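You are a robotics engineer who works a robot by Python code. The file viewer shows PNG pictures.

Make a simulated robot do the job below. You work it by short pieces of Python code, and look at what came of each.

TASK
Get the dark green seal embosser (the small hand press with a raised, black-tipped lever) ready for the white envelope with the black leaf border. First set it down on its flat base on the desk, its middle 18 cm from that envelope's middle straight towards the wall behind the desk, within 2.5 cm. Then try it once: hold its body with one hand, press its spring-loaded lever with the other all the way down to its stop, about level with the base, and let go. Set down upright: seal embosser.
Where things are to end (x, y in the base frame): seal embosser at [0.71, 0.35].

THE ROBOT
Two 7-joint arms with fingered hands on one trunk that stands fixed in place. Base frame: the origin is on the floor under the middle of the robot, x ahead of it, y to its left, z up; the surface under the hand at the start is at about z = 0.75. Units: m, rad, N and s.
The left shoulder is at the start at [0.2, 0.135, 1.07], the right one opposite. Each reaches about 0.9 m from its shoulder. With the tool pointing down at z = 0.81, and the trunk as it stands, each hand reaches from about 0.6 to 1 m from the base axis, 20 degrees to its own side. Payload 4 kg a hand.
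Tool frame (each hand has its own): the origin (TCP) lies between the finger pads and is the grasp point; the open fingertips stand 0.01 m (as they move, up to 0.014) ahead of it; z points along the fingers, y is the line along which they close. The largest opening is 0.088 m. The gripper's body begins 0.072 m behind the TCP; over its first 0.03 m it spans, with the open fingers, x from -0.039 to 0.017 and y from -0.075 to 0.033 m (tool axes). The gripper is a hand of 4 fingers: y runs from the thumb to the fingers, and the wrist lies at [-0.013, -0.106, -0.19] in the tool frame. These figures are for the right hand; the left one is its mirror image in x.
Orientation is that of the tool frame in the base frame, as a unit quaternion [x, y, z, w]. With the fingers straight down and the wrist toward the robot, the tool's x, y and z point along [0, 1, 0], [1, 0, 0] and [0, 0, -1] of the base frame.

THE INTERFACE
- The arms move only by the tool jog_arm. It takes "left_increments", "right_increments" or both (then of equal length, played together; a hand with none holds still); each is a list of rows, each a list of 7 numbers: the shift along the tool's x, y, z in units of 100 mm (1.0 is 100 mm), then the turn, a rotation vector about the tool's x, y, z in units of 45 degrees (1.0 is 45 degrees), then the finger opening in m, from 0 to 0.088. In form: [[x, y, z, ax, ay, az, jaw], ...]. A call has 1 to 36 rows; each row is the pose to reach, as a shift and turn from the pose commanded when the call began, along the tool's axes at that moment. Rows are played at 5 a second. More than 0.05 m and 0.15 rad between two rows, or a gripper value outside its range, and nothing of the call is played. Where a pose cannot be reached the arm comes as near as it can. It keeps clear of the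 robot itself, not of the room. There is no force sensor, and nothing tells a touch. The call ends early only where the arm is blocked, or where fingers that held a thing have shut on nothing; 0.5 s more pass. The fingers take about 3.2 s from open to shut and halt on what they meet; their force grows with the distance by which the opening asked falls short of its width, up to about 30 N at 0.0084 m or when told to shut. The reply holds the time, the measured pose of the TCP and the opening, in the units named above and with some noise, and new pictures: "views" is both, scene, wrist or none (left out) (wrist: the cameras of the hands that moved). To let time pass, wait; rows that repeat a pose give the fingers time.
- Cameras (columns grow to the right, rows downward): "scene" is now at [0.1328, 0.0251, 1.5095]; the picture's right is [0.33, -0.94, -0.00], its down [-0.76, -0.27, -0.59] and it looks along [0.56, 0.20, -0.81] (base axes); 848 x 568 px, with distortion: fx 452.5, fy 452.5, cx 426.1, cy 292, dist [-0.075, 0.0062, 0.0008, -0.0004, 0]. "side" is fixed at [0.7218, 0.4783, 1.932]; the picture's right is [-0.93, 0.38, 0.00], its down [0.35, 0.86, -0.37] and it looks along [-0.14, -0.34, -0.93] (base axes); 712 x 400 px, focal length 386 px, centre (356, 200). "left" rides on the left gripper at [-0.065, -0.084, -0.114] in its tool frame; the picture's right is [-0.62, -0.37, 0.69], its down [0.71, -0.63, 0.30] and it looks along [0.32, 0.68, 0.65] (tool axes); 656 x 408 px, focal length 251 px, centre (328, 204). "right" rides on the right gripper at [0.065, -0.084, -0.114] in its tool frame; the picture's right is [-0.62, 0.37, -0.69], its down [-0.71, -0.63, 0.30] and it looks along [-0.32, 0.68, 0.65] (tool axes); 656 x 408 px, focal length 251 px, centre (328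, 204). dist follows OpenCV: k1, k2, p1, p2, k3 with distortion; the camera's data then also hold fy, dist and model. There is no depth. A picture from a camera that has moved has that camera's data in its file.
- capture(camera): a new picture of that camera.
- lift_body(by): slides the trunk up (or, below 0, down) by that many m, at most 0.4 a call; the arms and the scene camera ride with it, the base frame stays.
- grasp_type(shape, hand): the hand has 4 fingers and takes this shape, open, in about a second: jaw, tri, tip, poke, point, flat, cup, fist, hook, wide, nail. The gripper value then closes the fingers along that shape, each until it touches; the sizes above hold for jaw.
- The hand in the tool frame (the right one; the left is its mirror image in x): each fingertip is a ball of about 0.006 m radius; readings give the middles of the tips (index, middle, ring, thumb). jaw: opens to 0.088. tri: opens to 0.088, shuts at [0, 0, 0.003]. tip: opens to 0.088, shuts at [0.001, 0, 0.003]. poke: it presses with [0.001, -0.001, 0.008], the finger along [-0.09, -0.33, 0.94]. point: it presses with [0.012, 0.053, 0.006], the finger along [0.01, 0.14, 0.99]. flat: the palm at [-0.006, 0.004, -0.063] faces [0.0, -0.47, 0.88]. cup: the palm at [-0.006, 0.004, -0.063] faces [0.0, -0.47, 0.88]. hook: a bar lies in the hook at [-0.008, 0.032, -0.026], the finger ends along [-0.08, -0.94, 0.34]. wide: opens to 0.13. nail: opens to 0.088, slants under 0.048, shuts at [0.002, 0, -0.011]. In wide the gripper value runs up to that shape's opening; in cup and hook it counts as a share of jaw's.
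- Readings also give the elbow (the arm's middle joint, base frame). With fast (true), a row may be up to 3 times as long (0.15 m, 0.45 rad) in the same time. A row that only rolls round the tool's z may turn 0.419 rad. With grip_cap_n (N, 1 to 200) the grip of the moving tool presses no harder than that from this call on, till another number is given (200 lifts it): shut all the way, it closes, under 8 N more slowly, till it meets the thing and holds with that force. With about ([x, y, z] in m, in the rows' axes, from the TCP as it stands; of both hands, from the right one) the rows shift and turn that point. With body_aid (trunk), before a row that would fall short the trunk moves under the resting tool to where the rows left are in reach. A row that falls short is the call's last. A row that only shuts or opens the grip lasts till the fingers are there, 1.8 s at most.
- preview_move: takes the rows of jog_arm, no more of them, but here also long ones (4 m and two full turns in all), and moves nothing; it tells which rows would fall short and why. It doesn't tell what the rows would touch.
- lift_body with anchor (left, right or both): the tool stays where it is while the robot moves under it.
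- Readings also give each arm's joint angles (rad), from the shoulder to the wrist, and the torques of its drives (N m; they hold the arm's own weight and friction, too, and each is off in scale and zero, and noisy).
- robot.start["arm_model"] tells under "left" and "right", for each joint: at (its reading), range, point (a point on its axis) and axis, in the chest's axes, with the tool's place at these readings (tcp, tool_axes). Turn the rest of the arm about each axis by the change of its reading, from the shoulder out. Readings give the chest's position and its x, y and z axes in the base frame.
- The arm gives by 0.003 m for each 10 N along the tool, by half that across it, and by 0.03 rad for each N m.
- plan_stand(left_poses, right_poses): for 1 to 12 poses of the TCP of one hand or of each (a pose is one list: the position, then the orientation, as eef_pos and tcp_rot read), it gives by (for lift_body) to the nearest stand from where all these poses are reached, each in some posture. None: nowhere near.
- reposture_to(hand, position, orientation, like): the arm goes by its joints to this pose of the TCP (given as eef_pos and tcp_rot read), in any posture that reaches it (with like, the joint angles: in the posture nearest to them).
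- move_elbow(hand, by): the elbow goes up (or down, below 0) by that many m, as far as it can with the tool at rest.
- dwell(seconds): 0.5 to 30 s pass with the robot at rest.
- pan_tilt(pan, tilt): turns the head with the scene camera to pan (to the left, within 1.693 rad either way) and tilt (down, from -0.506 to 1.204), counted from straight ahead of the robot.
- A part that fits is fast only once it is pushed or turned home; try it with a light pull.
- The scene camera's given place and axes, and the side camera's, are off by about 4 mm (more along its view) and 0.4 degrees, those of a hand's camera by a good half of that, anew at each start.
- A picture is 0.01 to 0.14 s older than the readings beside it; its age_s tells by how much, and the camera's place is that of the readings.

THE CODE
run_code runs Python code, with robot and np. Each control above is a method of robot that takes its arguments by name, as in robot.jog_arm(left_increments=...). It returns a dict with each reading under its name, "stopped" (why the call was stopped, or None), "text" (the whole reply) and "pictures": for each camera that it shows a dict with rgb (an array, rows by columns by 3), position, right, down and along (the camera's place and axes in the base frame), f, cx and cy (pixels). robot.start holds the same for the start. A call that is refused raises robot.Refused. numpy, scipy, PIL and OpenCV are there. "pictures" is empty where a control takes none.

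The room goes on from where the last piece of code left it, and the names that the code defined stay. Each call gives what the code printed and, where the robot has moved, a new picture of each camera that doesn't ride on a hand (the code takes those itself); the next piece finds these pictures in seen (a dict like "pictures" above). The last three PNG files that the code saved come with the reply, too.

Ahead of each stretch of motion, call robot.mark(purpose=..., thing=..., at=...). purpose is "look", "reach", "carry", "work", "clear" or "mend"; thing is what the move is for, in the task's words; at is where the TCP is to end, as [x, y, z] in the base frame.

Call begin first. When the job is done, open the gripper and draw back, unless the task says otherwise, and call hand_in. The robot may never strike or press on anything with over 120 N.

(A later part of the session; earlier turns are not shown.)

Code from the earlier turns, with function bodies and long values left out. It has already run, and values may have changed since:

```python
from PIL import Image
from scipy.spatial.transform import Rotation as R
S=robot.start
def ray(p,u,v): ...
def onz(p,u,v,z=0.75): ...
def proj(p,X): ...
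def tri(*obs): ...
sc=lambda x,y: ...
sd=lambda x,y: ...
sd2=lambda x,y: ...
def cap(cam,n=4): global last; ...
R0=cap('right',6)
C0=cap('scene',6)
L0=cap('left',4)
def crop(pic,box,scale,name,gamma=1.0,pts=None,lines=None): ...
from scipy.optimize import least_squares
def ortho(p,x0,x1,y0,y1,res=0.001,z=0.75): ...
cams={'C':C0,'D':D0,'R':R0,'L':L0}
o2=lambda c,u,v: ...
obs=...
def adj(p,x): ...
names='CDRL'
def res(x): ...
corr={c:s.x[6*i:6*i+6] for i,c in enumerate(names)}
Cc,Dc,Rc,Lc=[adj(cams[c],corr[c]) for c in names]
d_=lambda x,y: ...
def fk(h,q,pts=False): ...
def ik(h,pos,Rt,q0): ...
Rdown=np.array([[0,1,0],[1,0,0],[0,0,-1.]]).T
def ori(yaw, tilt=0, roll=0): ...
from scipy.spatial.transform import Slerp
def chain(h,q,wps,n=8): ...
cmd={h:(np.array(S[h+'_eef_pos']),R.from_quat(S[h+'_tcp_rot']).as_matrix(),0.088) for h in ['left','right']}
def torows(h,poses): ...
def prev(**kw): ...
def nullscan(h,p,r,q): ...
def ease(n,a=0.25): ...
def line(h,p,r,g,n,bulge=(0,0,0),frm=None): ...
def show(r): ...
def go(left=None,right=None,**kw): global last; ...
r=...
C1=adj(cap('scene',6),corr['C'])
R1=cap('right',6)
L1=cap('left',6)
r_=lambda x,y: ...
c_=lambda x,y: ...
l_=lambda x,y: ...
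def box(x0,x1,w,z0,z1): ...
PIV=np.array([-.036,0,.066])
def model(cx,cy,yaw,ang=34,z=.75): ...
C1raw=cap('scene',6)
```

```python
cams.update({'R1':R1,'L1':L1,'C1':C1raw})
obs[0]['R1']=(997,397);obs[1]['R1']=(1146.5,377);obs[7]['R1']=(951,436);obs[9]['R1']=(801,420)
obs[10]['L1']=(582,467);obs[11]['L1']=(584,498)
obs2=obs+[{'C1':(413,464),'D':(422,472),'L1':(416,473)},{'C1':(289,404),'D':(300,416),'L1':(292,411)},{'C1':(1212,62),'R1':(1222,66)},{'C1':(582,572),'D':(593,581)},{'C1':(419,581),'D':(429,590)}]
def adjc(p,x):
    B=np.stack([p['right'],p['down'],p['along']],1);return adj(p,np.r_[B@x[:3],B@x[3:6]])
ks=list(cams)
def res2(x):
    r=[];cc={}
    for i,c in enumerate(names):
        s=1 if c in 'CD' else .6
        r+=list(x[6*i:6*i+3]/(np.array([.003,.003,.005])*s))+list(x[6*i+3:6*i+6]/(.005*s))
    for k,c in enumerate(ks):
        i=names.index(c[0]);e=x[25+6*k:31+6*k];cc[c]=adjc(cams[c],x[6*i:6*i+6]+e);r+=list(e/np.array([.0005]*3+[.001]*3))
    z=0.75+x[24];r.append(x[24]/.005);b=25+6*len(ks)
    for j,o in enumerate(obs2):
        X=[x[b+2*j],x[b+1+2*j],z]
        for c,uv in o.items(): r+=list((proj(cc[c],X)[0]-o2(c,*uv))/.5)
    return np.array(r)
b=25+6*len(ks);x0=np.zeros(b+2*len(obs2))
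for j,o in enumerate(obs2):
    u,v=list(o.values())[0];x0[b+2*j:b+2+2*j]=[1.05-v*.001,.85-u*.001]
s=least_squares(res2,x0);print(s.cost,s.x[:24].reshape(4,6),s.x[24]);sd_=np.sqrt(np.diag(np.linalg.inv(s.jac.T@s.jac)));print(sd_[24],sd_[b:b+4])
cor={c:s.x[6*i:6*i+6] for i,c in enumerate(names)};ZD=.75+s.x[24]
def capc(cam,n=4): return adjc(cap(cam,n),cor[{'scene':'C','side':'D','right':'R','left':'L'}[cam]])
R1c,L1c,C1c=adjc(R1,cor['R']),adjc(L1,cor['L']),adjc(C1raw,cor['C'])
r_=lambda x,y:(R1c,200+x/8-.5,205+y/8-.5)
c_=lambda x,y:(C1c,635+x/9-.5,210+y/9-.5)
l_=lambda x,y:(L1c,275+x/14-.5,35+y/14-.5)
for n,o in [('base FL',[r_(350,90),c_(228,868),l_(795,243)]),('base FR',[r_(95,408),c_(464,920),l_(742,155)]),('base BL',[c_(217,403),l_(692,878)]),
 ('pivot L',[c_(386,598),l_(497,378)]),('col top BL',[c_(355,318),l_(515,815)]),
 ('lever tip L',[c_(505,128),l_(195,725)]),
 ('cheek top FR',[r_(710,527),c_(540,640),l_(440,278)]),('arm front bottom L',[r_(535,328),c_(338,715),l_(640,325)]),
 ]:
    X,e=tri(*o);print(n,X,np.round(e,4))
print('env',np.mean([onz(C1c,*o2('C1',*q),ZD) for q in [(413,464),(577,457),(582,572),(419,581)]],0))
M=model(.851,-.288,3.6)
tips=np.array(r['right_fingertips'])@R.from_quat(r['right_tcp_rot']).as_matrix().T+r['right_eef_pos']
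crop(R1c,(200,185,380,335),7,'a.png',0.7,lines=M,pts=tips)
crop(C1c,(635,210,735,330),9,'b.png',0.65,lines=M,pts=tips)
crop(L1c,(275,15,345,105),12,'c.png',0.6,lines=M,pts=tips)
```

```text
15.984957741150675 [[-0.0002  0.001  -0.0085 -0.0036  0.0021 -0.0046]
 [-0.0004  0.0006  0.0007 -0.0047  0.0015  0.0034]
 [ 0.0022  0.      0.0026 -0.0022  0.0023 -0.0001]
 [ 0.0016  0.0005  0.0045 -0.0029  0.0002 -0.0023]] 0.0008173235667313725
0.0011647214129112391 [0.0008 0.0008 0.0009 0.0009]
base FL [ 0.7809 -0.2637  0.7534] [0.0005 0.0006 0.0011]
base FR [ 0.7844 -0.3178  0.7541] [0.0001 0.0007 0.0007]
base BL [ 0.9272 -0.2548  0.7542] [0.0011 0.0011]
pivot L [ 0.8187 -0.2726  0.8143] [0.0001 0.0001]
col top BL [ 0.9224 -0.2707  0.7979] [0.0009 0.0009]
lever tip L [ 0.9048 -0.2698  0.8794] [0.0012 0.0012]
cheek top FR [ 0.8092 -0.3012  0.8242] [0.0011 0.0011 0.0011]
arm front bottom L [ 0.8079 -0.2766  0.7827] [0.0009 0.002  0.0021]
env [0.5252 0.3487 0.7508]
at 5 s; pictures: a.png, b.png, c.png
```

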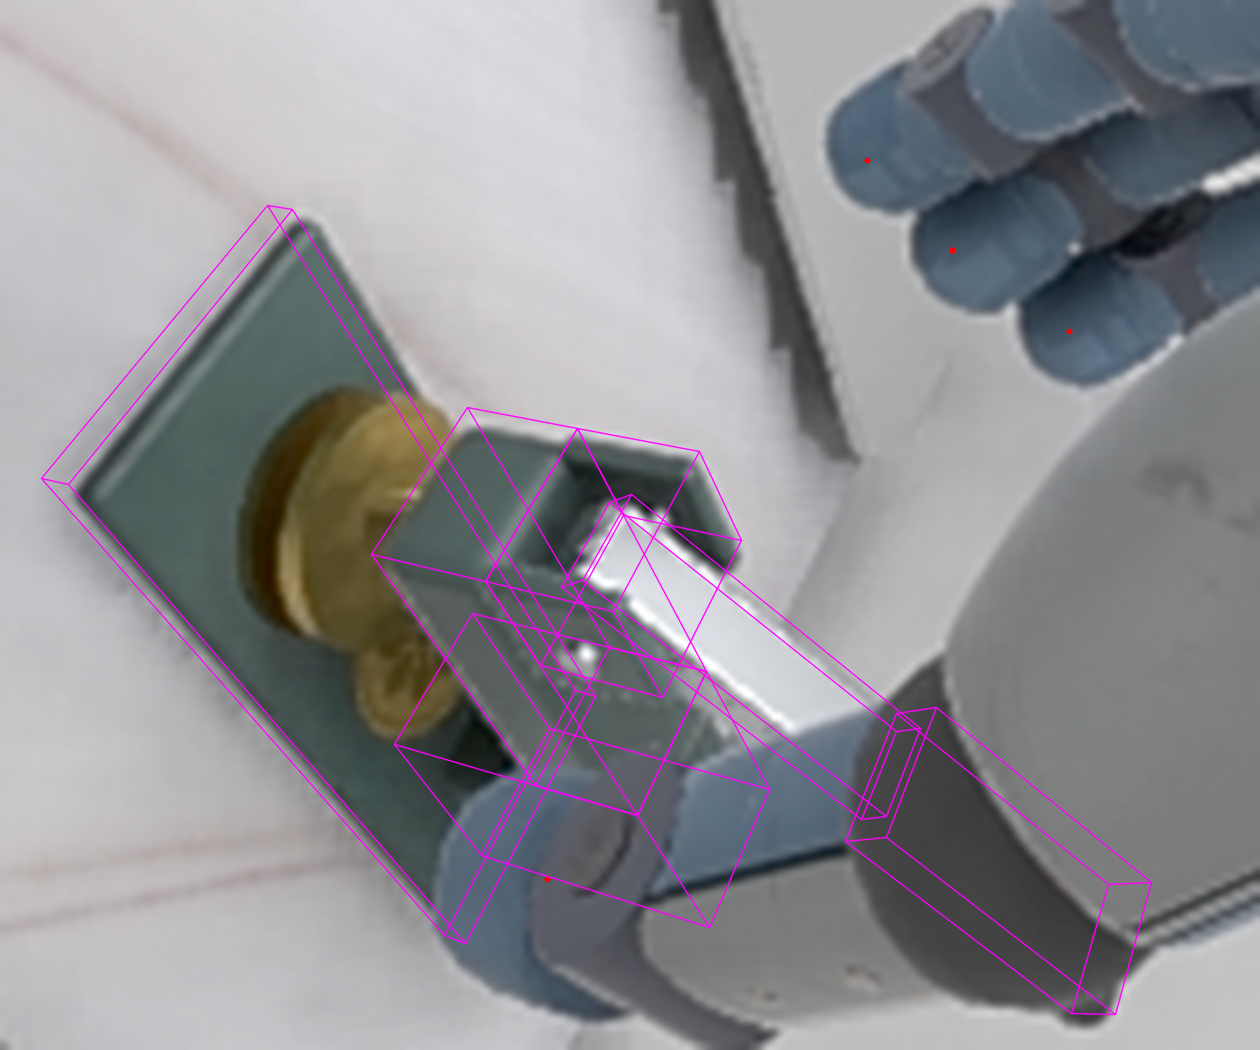

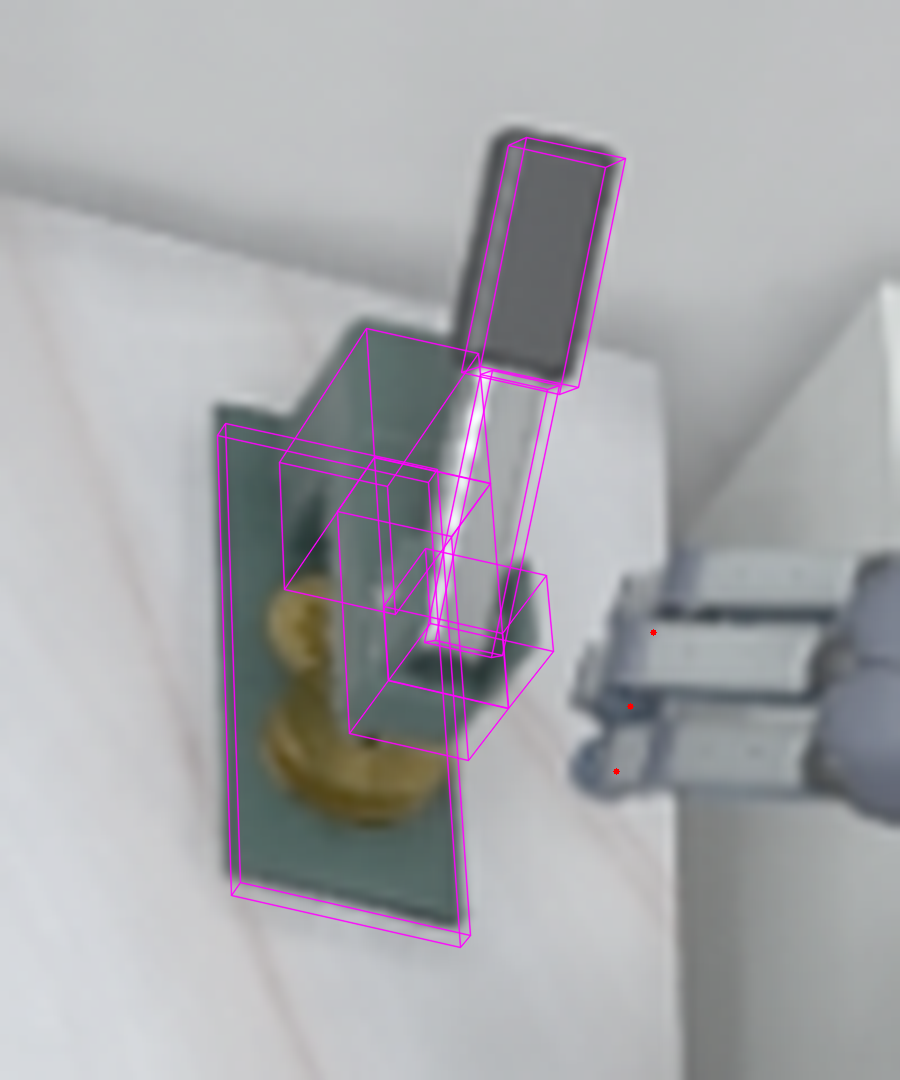

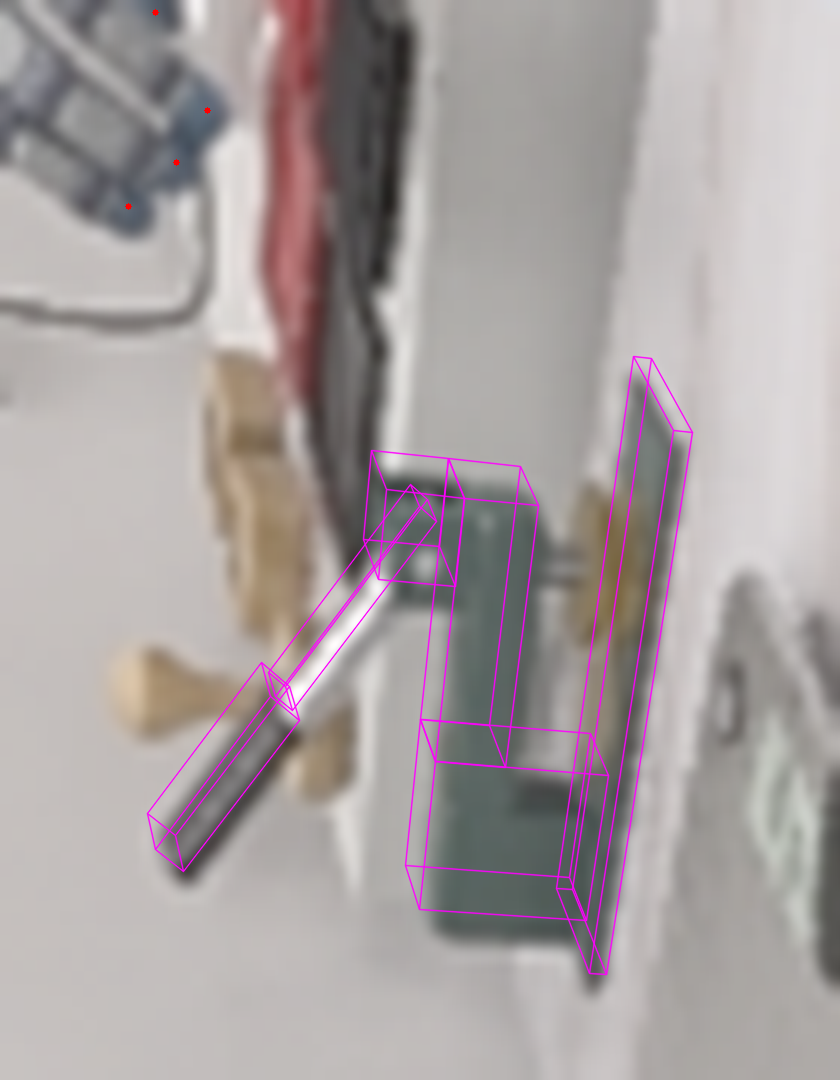

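```python
PIV=np.array([-.036,0,.064])
def model(cx,cy,yaw,ang=34.5,z=.75):
    L=box(-.0735,.0735,.054,0,.004)+box(.028,.067,.027,.004,.051)+box(-.048,.028,.027,.032,.051)+box(-.048,-.025,.027,.051,.074)
    Rl=R.from_euler('y',-ang,degrees=True).as_matrix()
    L+=[l@Rl.T+PIV for l in box(.057,.109,.022,-.005,.005)+box(-.005,.057,.015,-.003,.003)]
    Rz=R.from_euler('z',yaw,degrees=True).as_matrix()
    return [l@Rz.T+[cx,cy,z] for l in L]
E=np.array([.8555,-.2862,.75]);Rz=lambda a:R.from_euler('z',a,degrees=True).as_matrix()
M=model(E[0],E[1],3.6)
TILT=27
gl=np.array([.005,0,.0435])
G=E+Rz(3.6)@gl;RG=Rz(3.6)@ori(90,TILT)
tl=np.array([[.005,.019,.0045],[-.009,.019,.0045],[-.023,.019,0],[0,-.019,.003]])
tips=tl@RG.T+G;print(tl@ori(90,TILT).T+gl)
print('lever in tool',np.unique(np.round((np.concatenate(M[48:60])-G)@RG,4),axis=0))
crop(R1c,(200,185,380,335),7,'a.png',0.7,lines=M,pts=tips)
crop(L1c,(275,35,345,105),14,'c.png',0.6,lines=M,pts=tips)
T=np.array([.707,.349,.75])
a=prev(right=[(G-.075*RG[:,2],RG,.06),(G,RG,.06),(G+[0,0,.1],RG,.06),([.72,0,.9],RG,.06),(T+gl+[0,0,.09],ori(90,TILT),.06),(T+gl,ori(90,TILT),.06)])
print('jar tops',tri((C1c,450,320),(L1c,386,28)),tri((C1c,516,274),(R1c,350,82)))
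```

```text
[[ 0.0026  0.019   0.0372]
 [ 0.0151  0.019   0.0436]
 [ 0.0255  0.019   0.0539]
 [ 0.0064 -0.019   0.0408]]
lever in tool [[-0.0815 -0.011  -0.0461]
 [-0.0815  0.011  -0.0461]
 [-0.0802 -0.011  -0.0561]
 [-0.0802  0.011  -0.0561]
 [-0.0299 -0.011  -0.0394]
 [-0.0299  0.011  -0.0394]
 [-0.0286 -0.011  -0.0493]
 [-0.0286  0.011  -0.0493]]
every row is in reach
right fingertips at the last pose, as now bent (base frame): [[0.708, 0.386, 0.789], [0.72, 0.386, 0.796], [0.731, 0.387, 0.805], [0.712, 0.311, 0.793]]
jar tops (array([0.5821, 0.1343, 0.7839]), [0.00025540361253989556, 0.0002554036125399678]) (array([0.7314, 0.04  , 0.7881]), [0.0006124206870883761, 0.0006124206870881978])
at 5 s; pictures: scene, side, a.png, c.png
```

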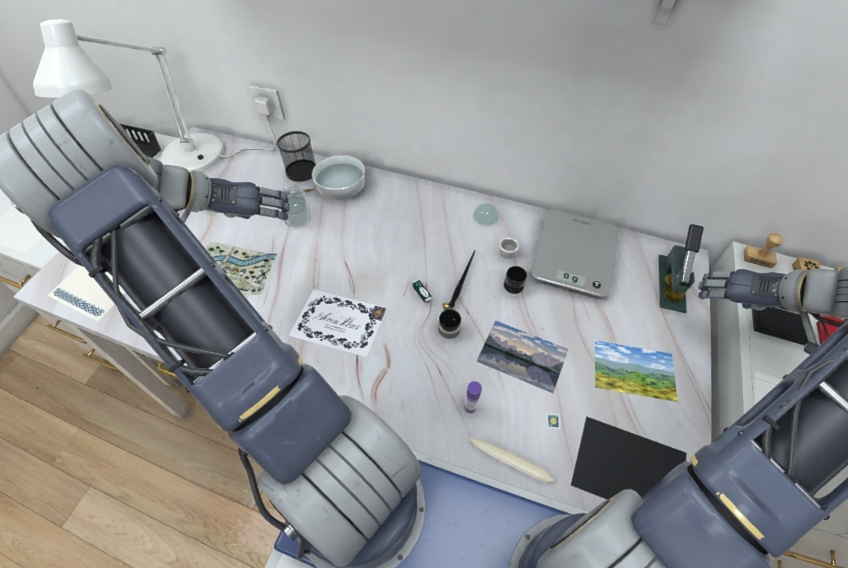

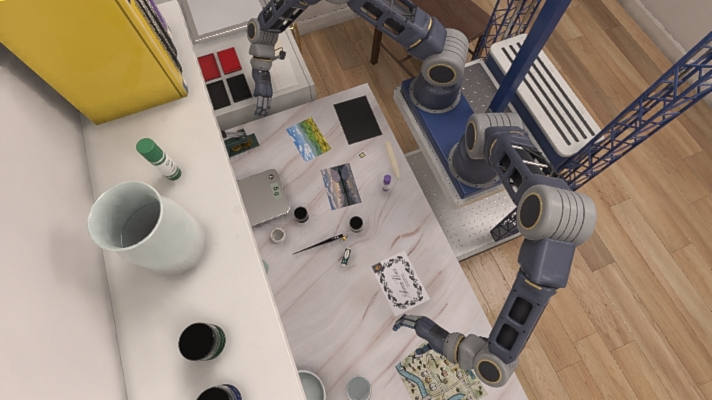

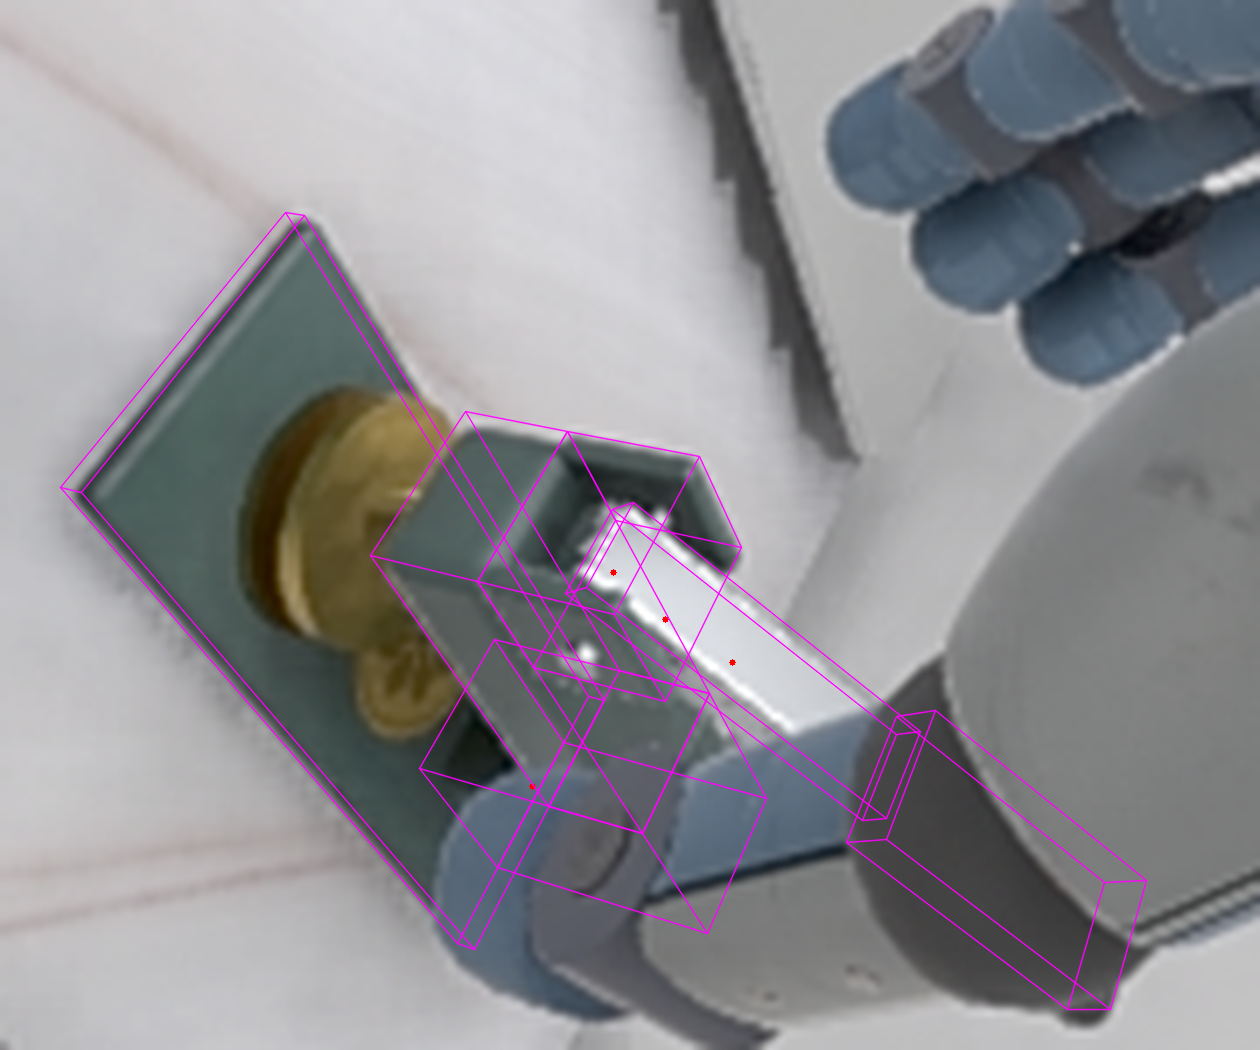

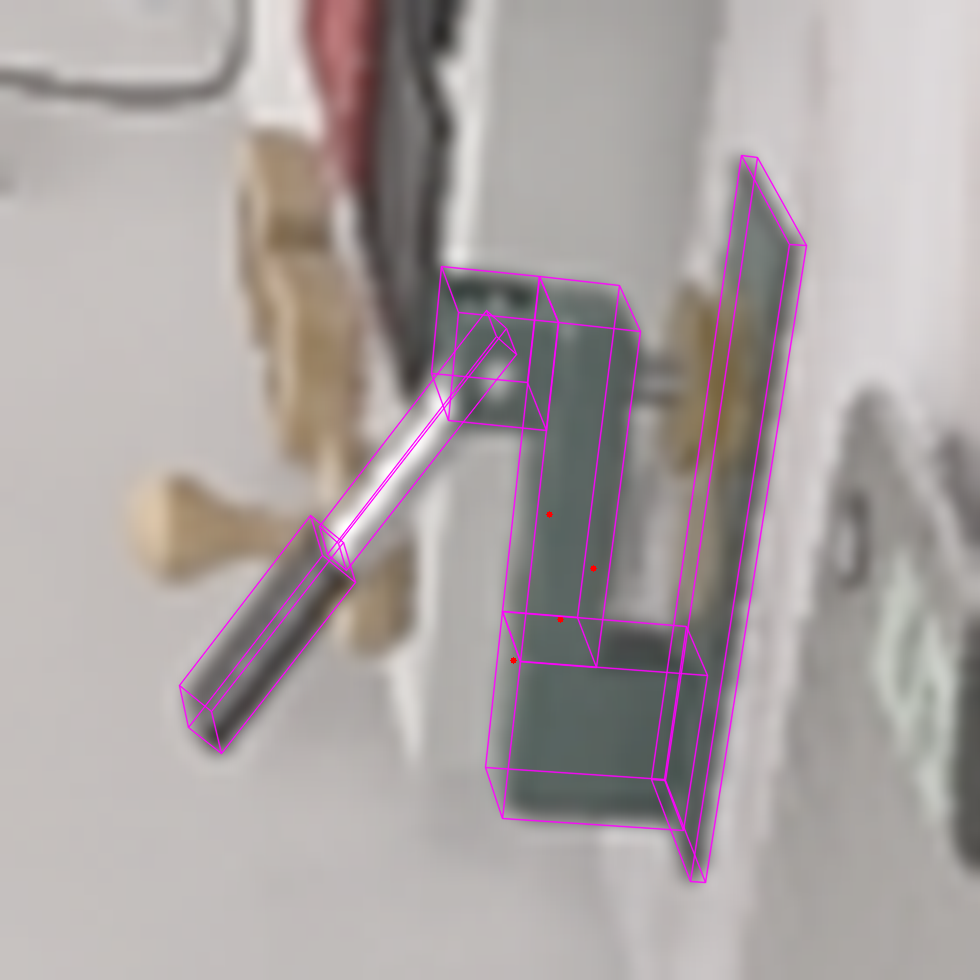

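```python
from math import comb
def bez(h,cps,r,g,n,rend=1.0,rstart=0.0,frm=None,a=.25):
    p0,r0,g0=frm or cmd[h];C=np.array([p0]+[np.array(c,float) for c in cps]);k=len(C)-1
    t=np.linspace(0,1,400);B=sum(np.outer(comb(k,i)*t**i*(1-t)**(k-i),C[i]) for i in range(k+1))
    L=np.r_[0,np.cumsum(np.linalg.norm(np.diff(B,axis=0),axis=1))];L/=L[-1]
    sl=Slerp([0,1],R.from_matrix([r0,r]));out=[]
    for s in ease(n,a):
        u=np.clip((s-rstart)/(rend-rstart),0,1)
        out.append((np.array([np.interp(s,L,B[:,i]) for i in range(3)]),sl(u).as_matrix(),g0+(g-g0)*u))
    return out
TILT=26;gl=np.array([.005,0,.0425])
G=E+Rz(3.6)@gl;RG=Rz(3.6)@ori(90,TILT);z=RG[:,2]
pr=bez('right',[G-.125*z,G-.09*z,G],RG,.058,14,rend=.55,a=.35)
print(np.array([RG.T@(p-G) for p,_,_ in pr]))
robot.mark(purpose='reach',thing='seal embosser',at=G.tolist())
r=go(right=pr)
def look(M,name='',boxR=(200,160,440,380),boxL=(265,15,355,105)):
    global Rn,Ln,Cn
    Rn,Ln,Cn=capc('right'),capc('left'),capc('scene')
    c=np.concatenate(M).mean(0)
    for p,nm in [(Rn,'a'),(Ln,'b'),(Cn,'c')]:
        uv=proj(p,np.concatenate(M));lo=uv.min(0);hi=uv.max(0);m=(lo+hi)/2;w=min(max(hi-lo)*.75,300)
        bx=(int(m[0]-w),int(m[1]-w),int(m[0]+w),int(m[1]+w))
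        crop(p,bx,900/(2*w),nm+'.png',.65,lines=M if name!='plain' else None)
look(M)
```

```text
[[ 0.0764 -0.0356 -0.1381]
 [ 0.0707 -0.0329 -0.137 ]
 [ 0.0613 -0.0285 -0.1349]
 [ 0.0483 -0.0225 -0.1309]
 [ 0.0325 -0.0151 -0.1235]
 [ 0.0177 -0.0083 -0.1108]
 [ 0.0079 -0.0037 -0.0933]
 [ 0.003  -0.0014 -0.0733]
 [ 0.0009 -0.0004 -0.0528]
 [ 0.0002 -0.0001 -0.0338]
 [ 0.     -0.     -0.019 ]
 [ 0.     -0.     -0.0084]
 [ 0.     -0.     -0.0021]
 [ 0.      0.      0.    ]]
t 8.1 stopped None
left [0.5887, 0.5005, 0.941] err [-0.0013  0.0005  0.001 ] [-0.002   0.0023  0.0003] grip 0.0641 
   q [1.218, 0.836, 0.248, 1.538, 0.813, 1.22, -3.009] tau [-0.05, -17.38, 1.87, -4.43, 0.46, 0.51, 0.01] 
   tips [[-0.0045, 0.0373, 0.0041], [0.0093, 0.0376, 0.0041], [0.0232, 0.038, -0.0002], [-0.0003, -0.0381, 0.0022]] elbow [0.3084, 0.4065, 1.2842]
right [0.8604, -0.2863, 0.7925] err [-0.0001 -0.0004  0.    ] [ 0.0025  0.0018 -0.0027] grip 0.0588 
   q [0.433, 1.349, 0.047, 0.796, 0.827, 1.122, -2.63] tau [-0.44, -23.73, 0.54, -5.64, 0.5, 0.27, 0.09] 
   tips [[0.0051, 0.0353, 0.0047], [-0.0086, 0.0345, 0.0039], [-0.0224, 0.0355, -0.0001], [-0.0008, -0.0363, 0.0028]] elbow [0.5239, -0.288, 1.1138]
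chest [0.203, -0.0004, 1.0698]
at 8 s; pictures: scene, side, a.png, b.png, c.png
```

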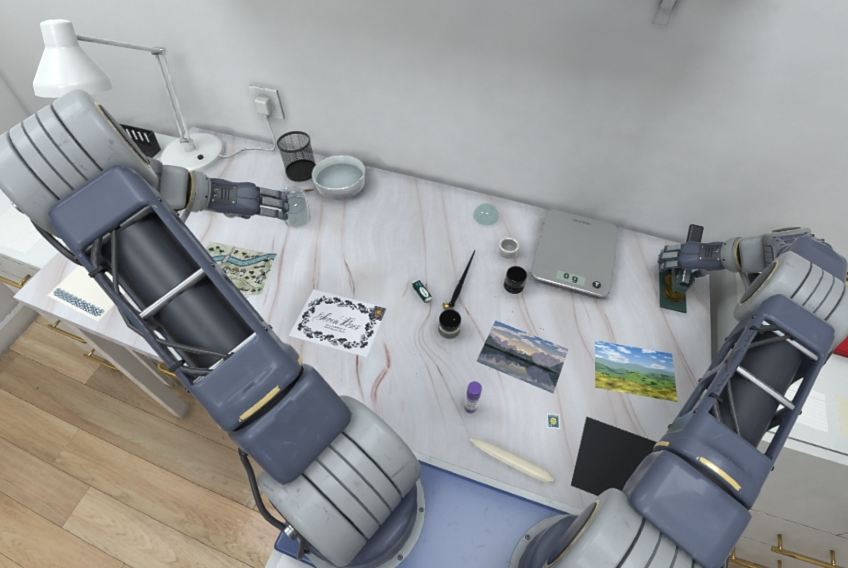

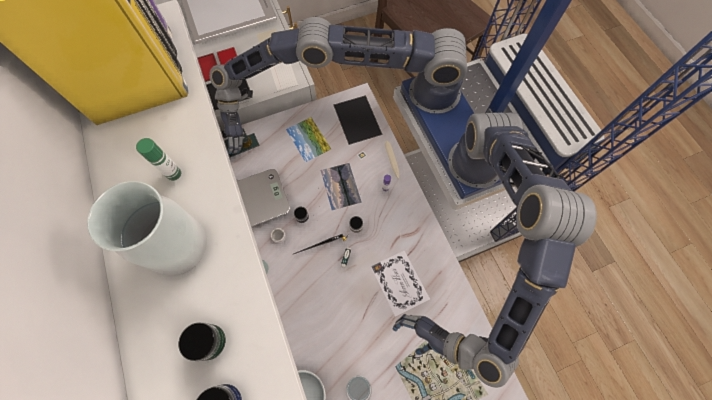

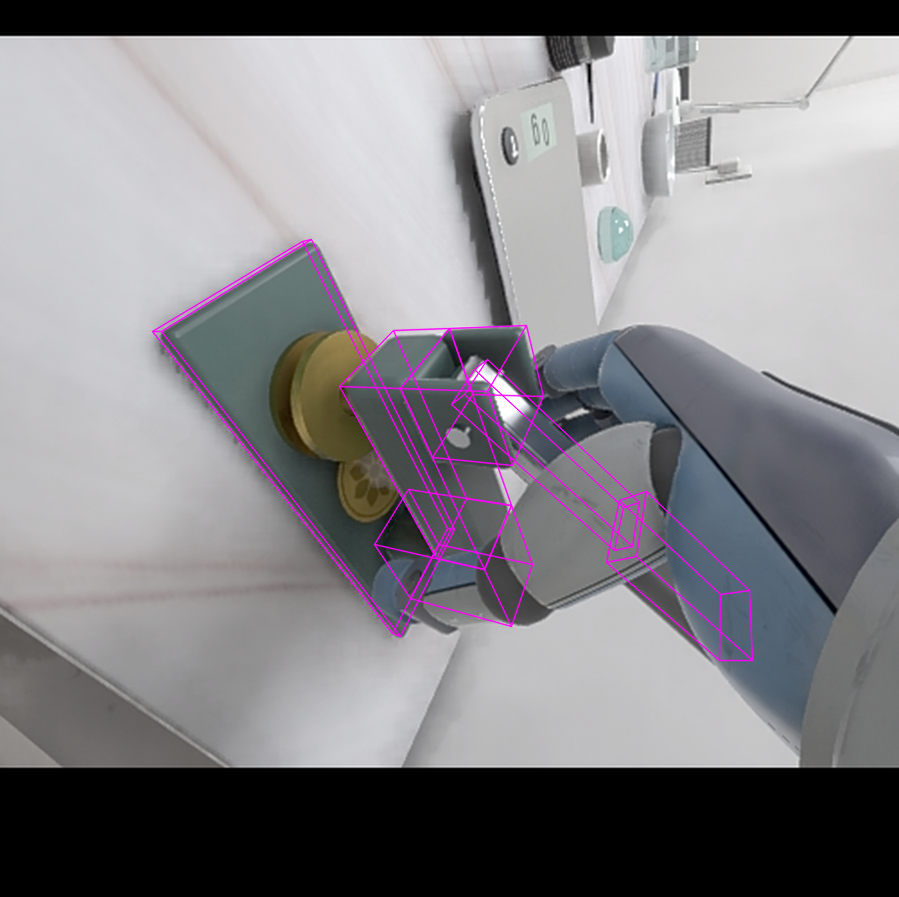

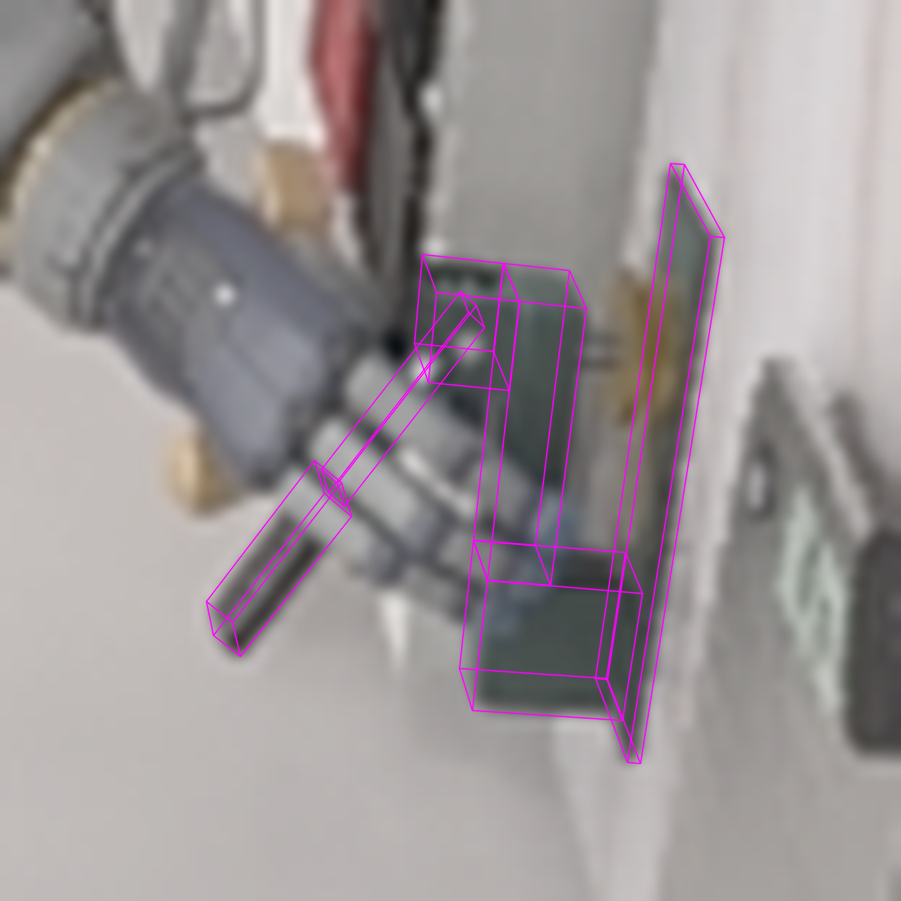

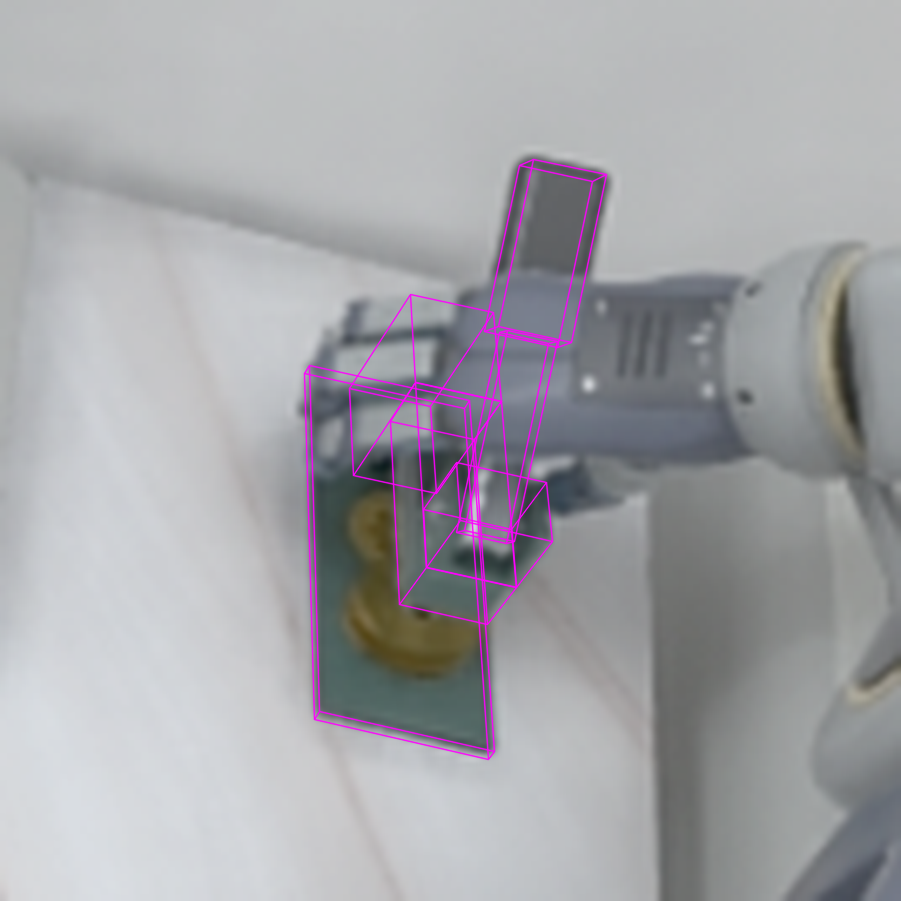

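```python
r=go(right=[(G,RG,0.0)])
look(M)
```

```text
t 10.4 stopped None
left [0.5887, 0.5005, 0.941] err [-0.0013  0.0005  0.001 ] [-0.002   0.0023  0.0003] grip 0.0641 
   q [1.218, 0.836, 0.248, 1.538, 0.813, 1.22, -3.009] tau [0.29, -17.81, 1.75, -4.46, 0.5, 0.45, -0.03] 
   tips [[-0.0045, 0.0373, 0.0041], [0.0093, 0.0376, 0.0041], [0.0232, 0.038, -0.0002], [-0.0003, -0.0381, 0.0022]] elbow [0.3084, 0.4065, 1.2842]
right [0.8583, -0.2859, 0.7928] err [-0.0022 -0.      0.0003] [0.0016 0.0017 0.0012] grip 0.0179 
   q [0.431, 1.349, 0.047, 0.798, 0.826, 1.122, -2.634] tau [-0.15, -25.0, 0.42, -5.92, 0.72, -0.04, 0.11] 
   tips [[0.0004, 0.0145, 0.0034], [-0.009, 0.016, 0.0028], [-0.0234, 0.0159, 0.0001], [-0.0001, -0.0193, 0.0032]] elbow [0.5239, -0.288, 1.1138]
chest [0.203, -0.0004, 1.0698]
at 10 s; pictures: scene, side, a.png, b.png, c.png
```

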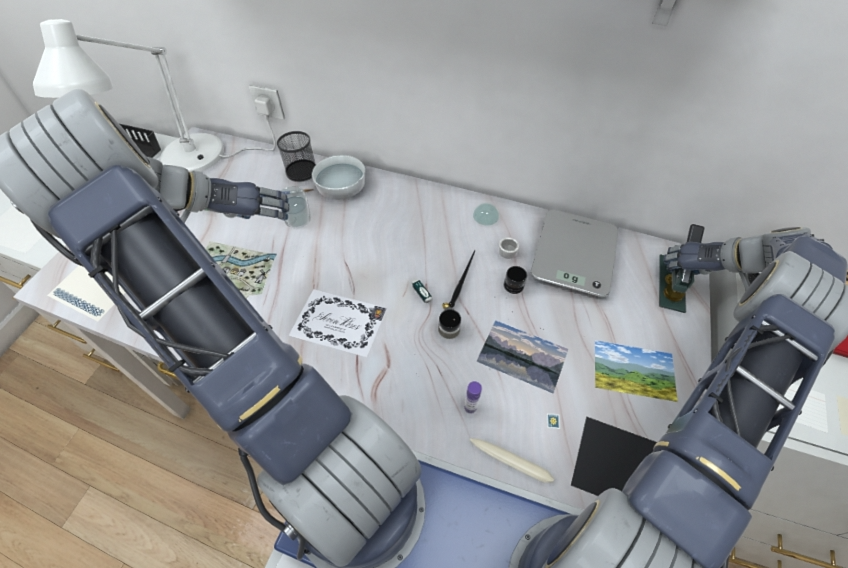

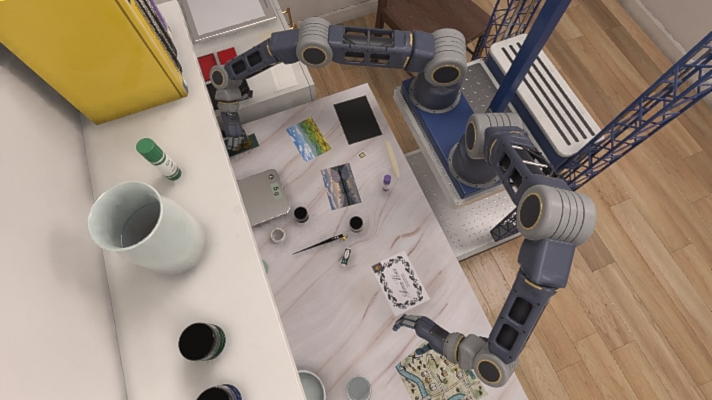

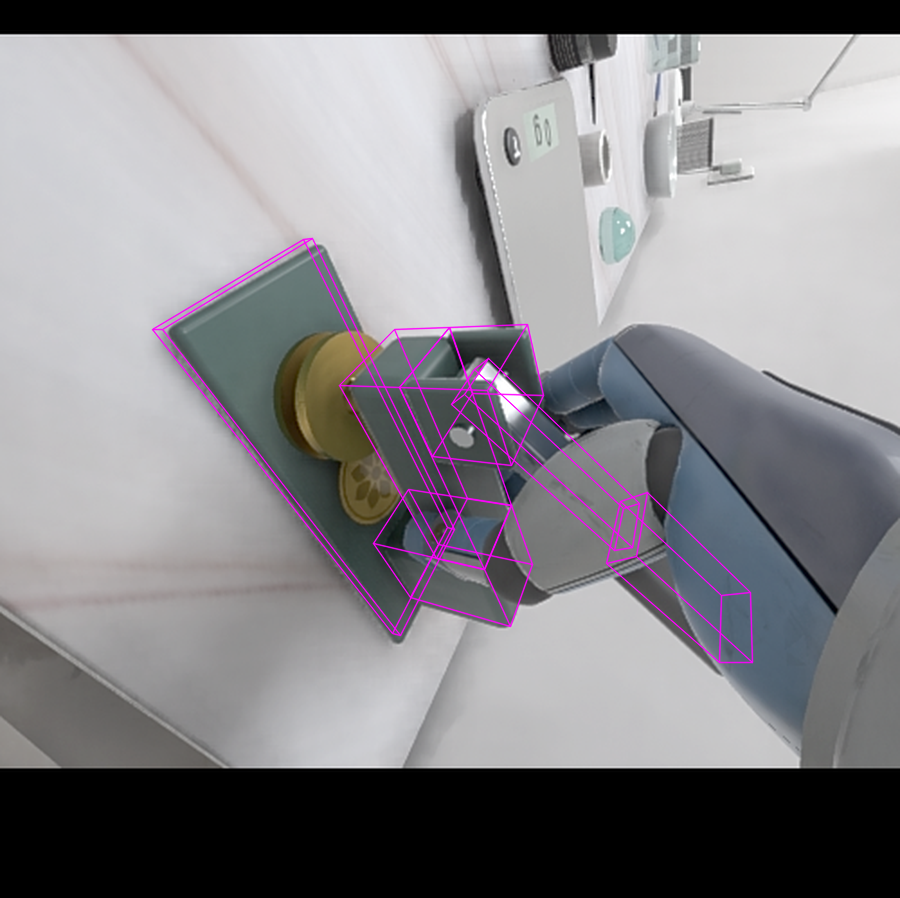

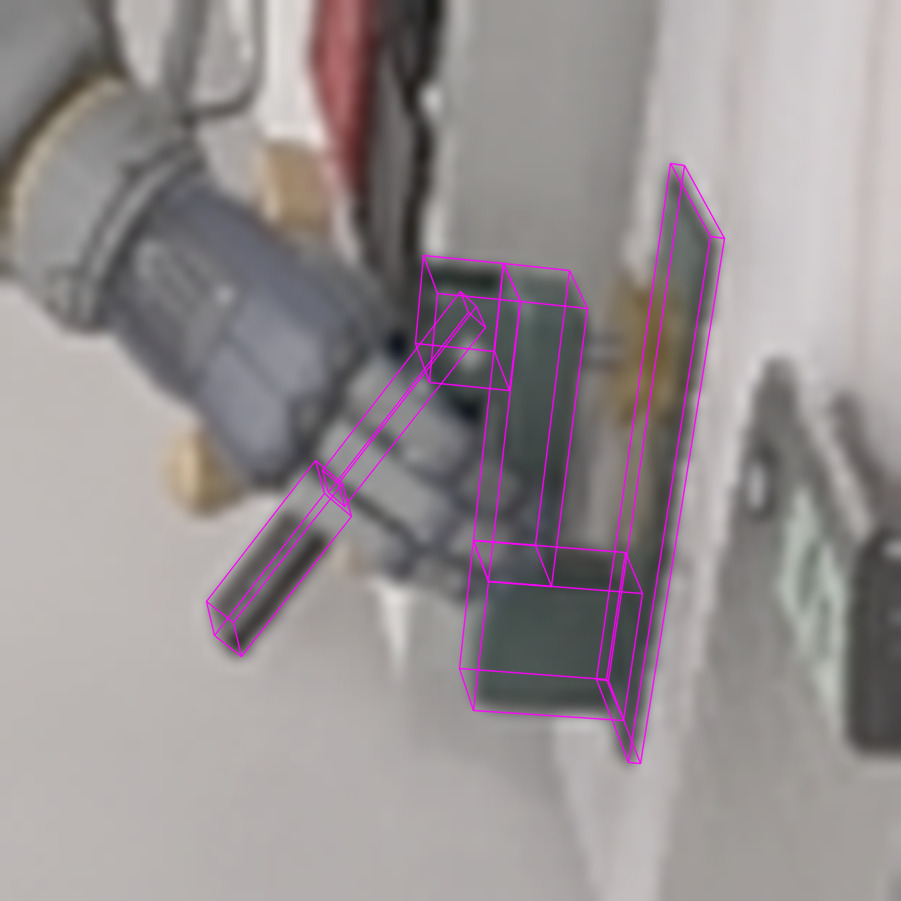

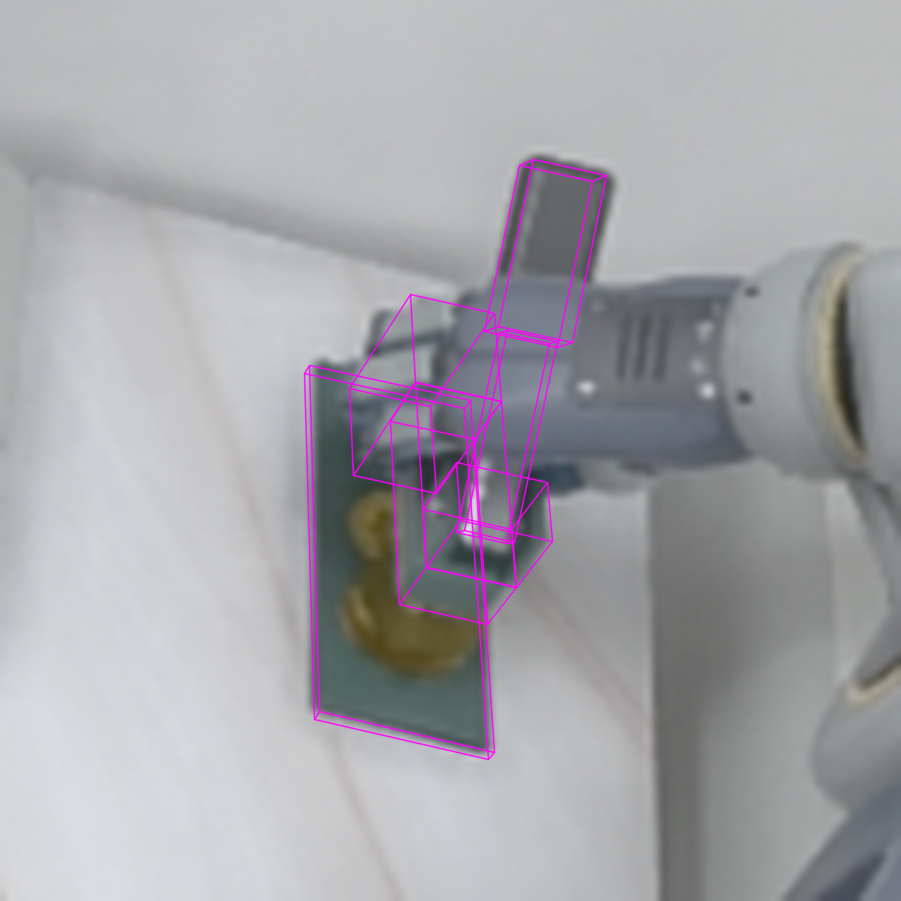

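```python
Rg0=Rn
robot.mark(purpose='carry',thing='seal embosser',at=(T+gl).tolist())
r=go(right=bez('right',[G+[0,0,.02],G+[-.012,.003,.04]],RG,0.0,6,a=.45))
M=model(E[0]+.002-.012,E[1]+.003,2.2,z=.79)
look(M)
crop(Rn,(0,0,656,408),1.5,'a.png',.7);crop(Rg0,(0,0,656,408),1.5,'c.png',.7)
```

```text
t 11.9 stopped None
left [0.5888, 0.5005, 0.9411] err [-0.0012  0.0005  0.0011] [-0.002   0.0023  0.0003] grip 0.0641 
   q [1.218, 0.836, 0.248, 1.539, 0.813, 1.22, -3.009] tau [0.17, -17.37, 1.85, -4.4, 0.49, 0.48, -0.04] 
   tips [[-0.0045, 0.0373, 0.0041], [0.0093, 0.0376, 0.0041], [0.0232, 0.038, -0.0002], [-0.0003, -0.0381, 0.0022]] elbow [0.3084, 0.4065, 1.2842]
right [0.8476, -0.2832, 0.8324] err [-0.0009 -0.0003 -0.0001] [ 0.0039  0.0038 -0.0003] grip 0.0162 
   q [0.428, 1.22, 0.019, 0.948, 0.859, 1.121, -2.66] tau [-0.07, -28.43, 1.47, -8.02, 1.24, 0.62, 0.0] 
   tips [[0.0008, 0.0156, 0.0041], [-0.0093, 0.0156, 0.0042], [-0.0228, 0.0113, -0.0009], [0.0033, -0.0185, 0.0019]] elbow [0.5212, -0.2825, 1.1541]
chest [0.2027, 0.0009, 1.0697]
at 12 s; pictures: scene, side, b.png, a.png, c.png
```

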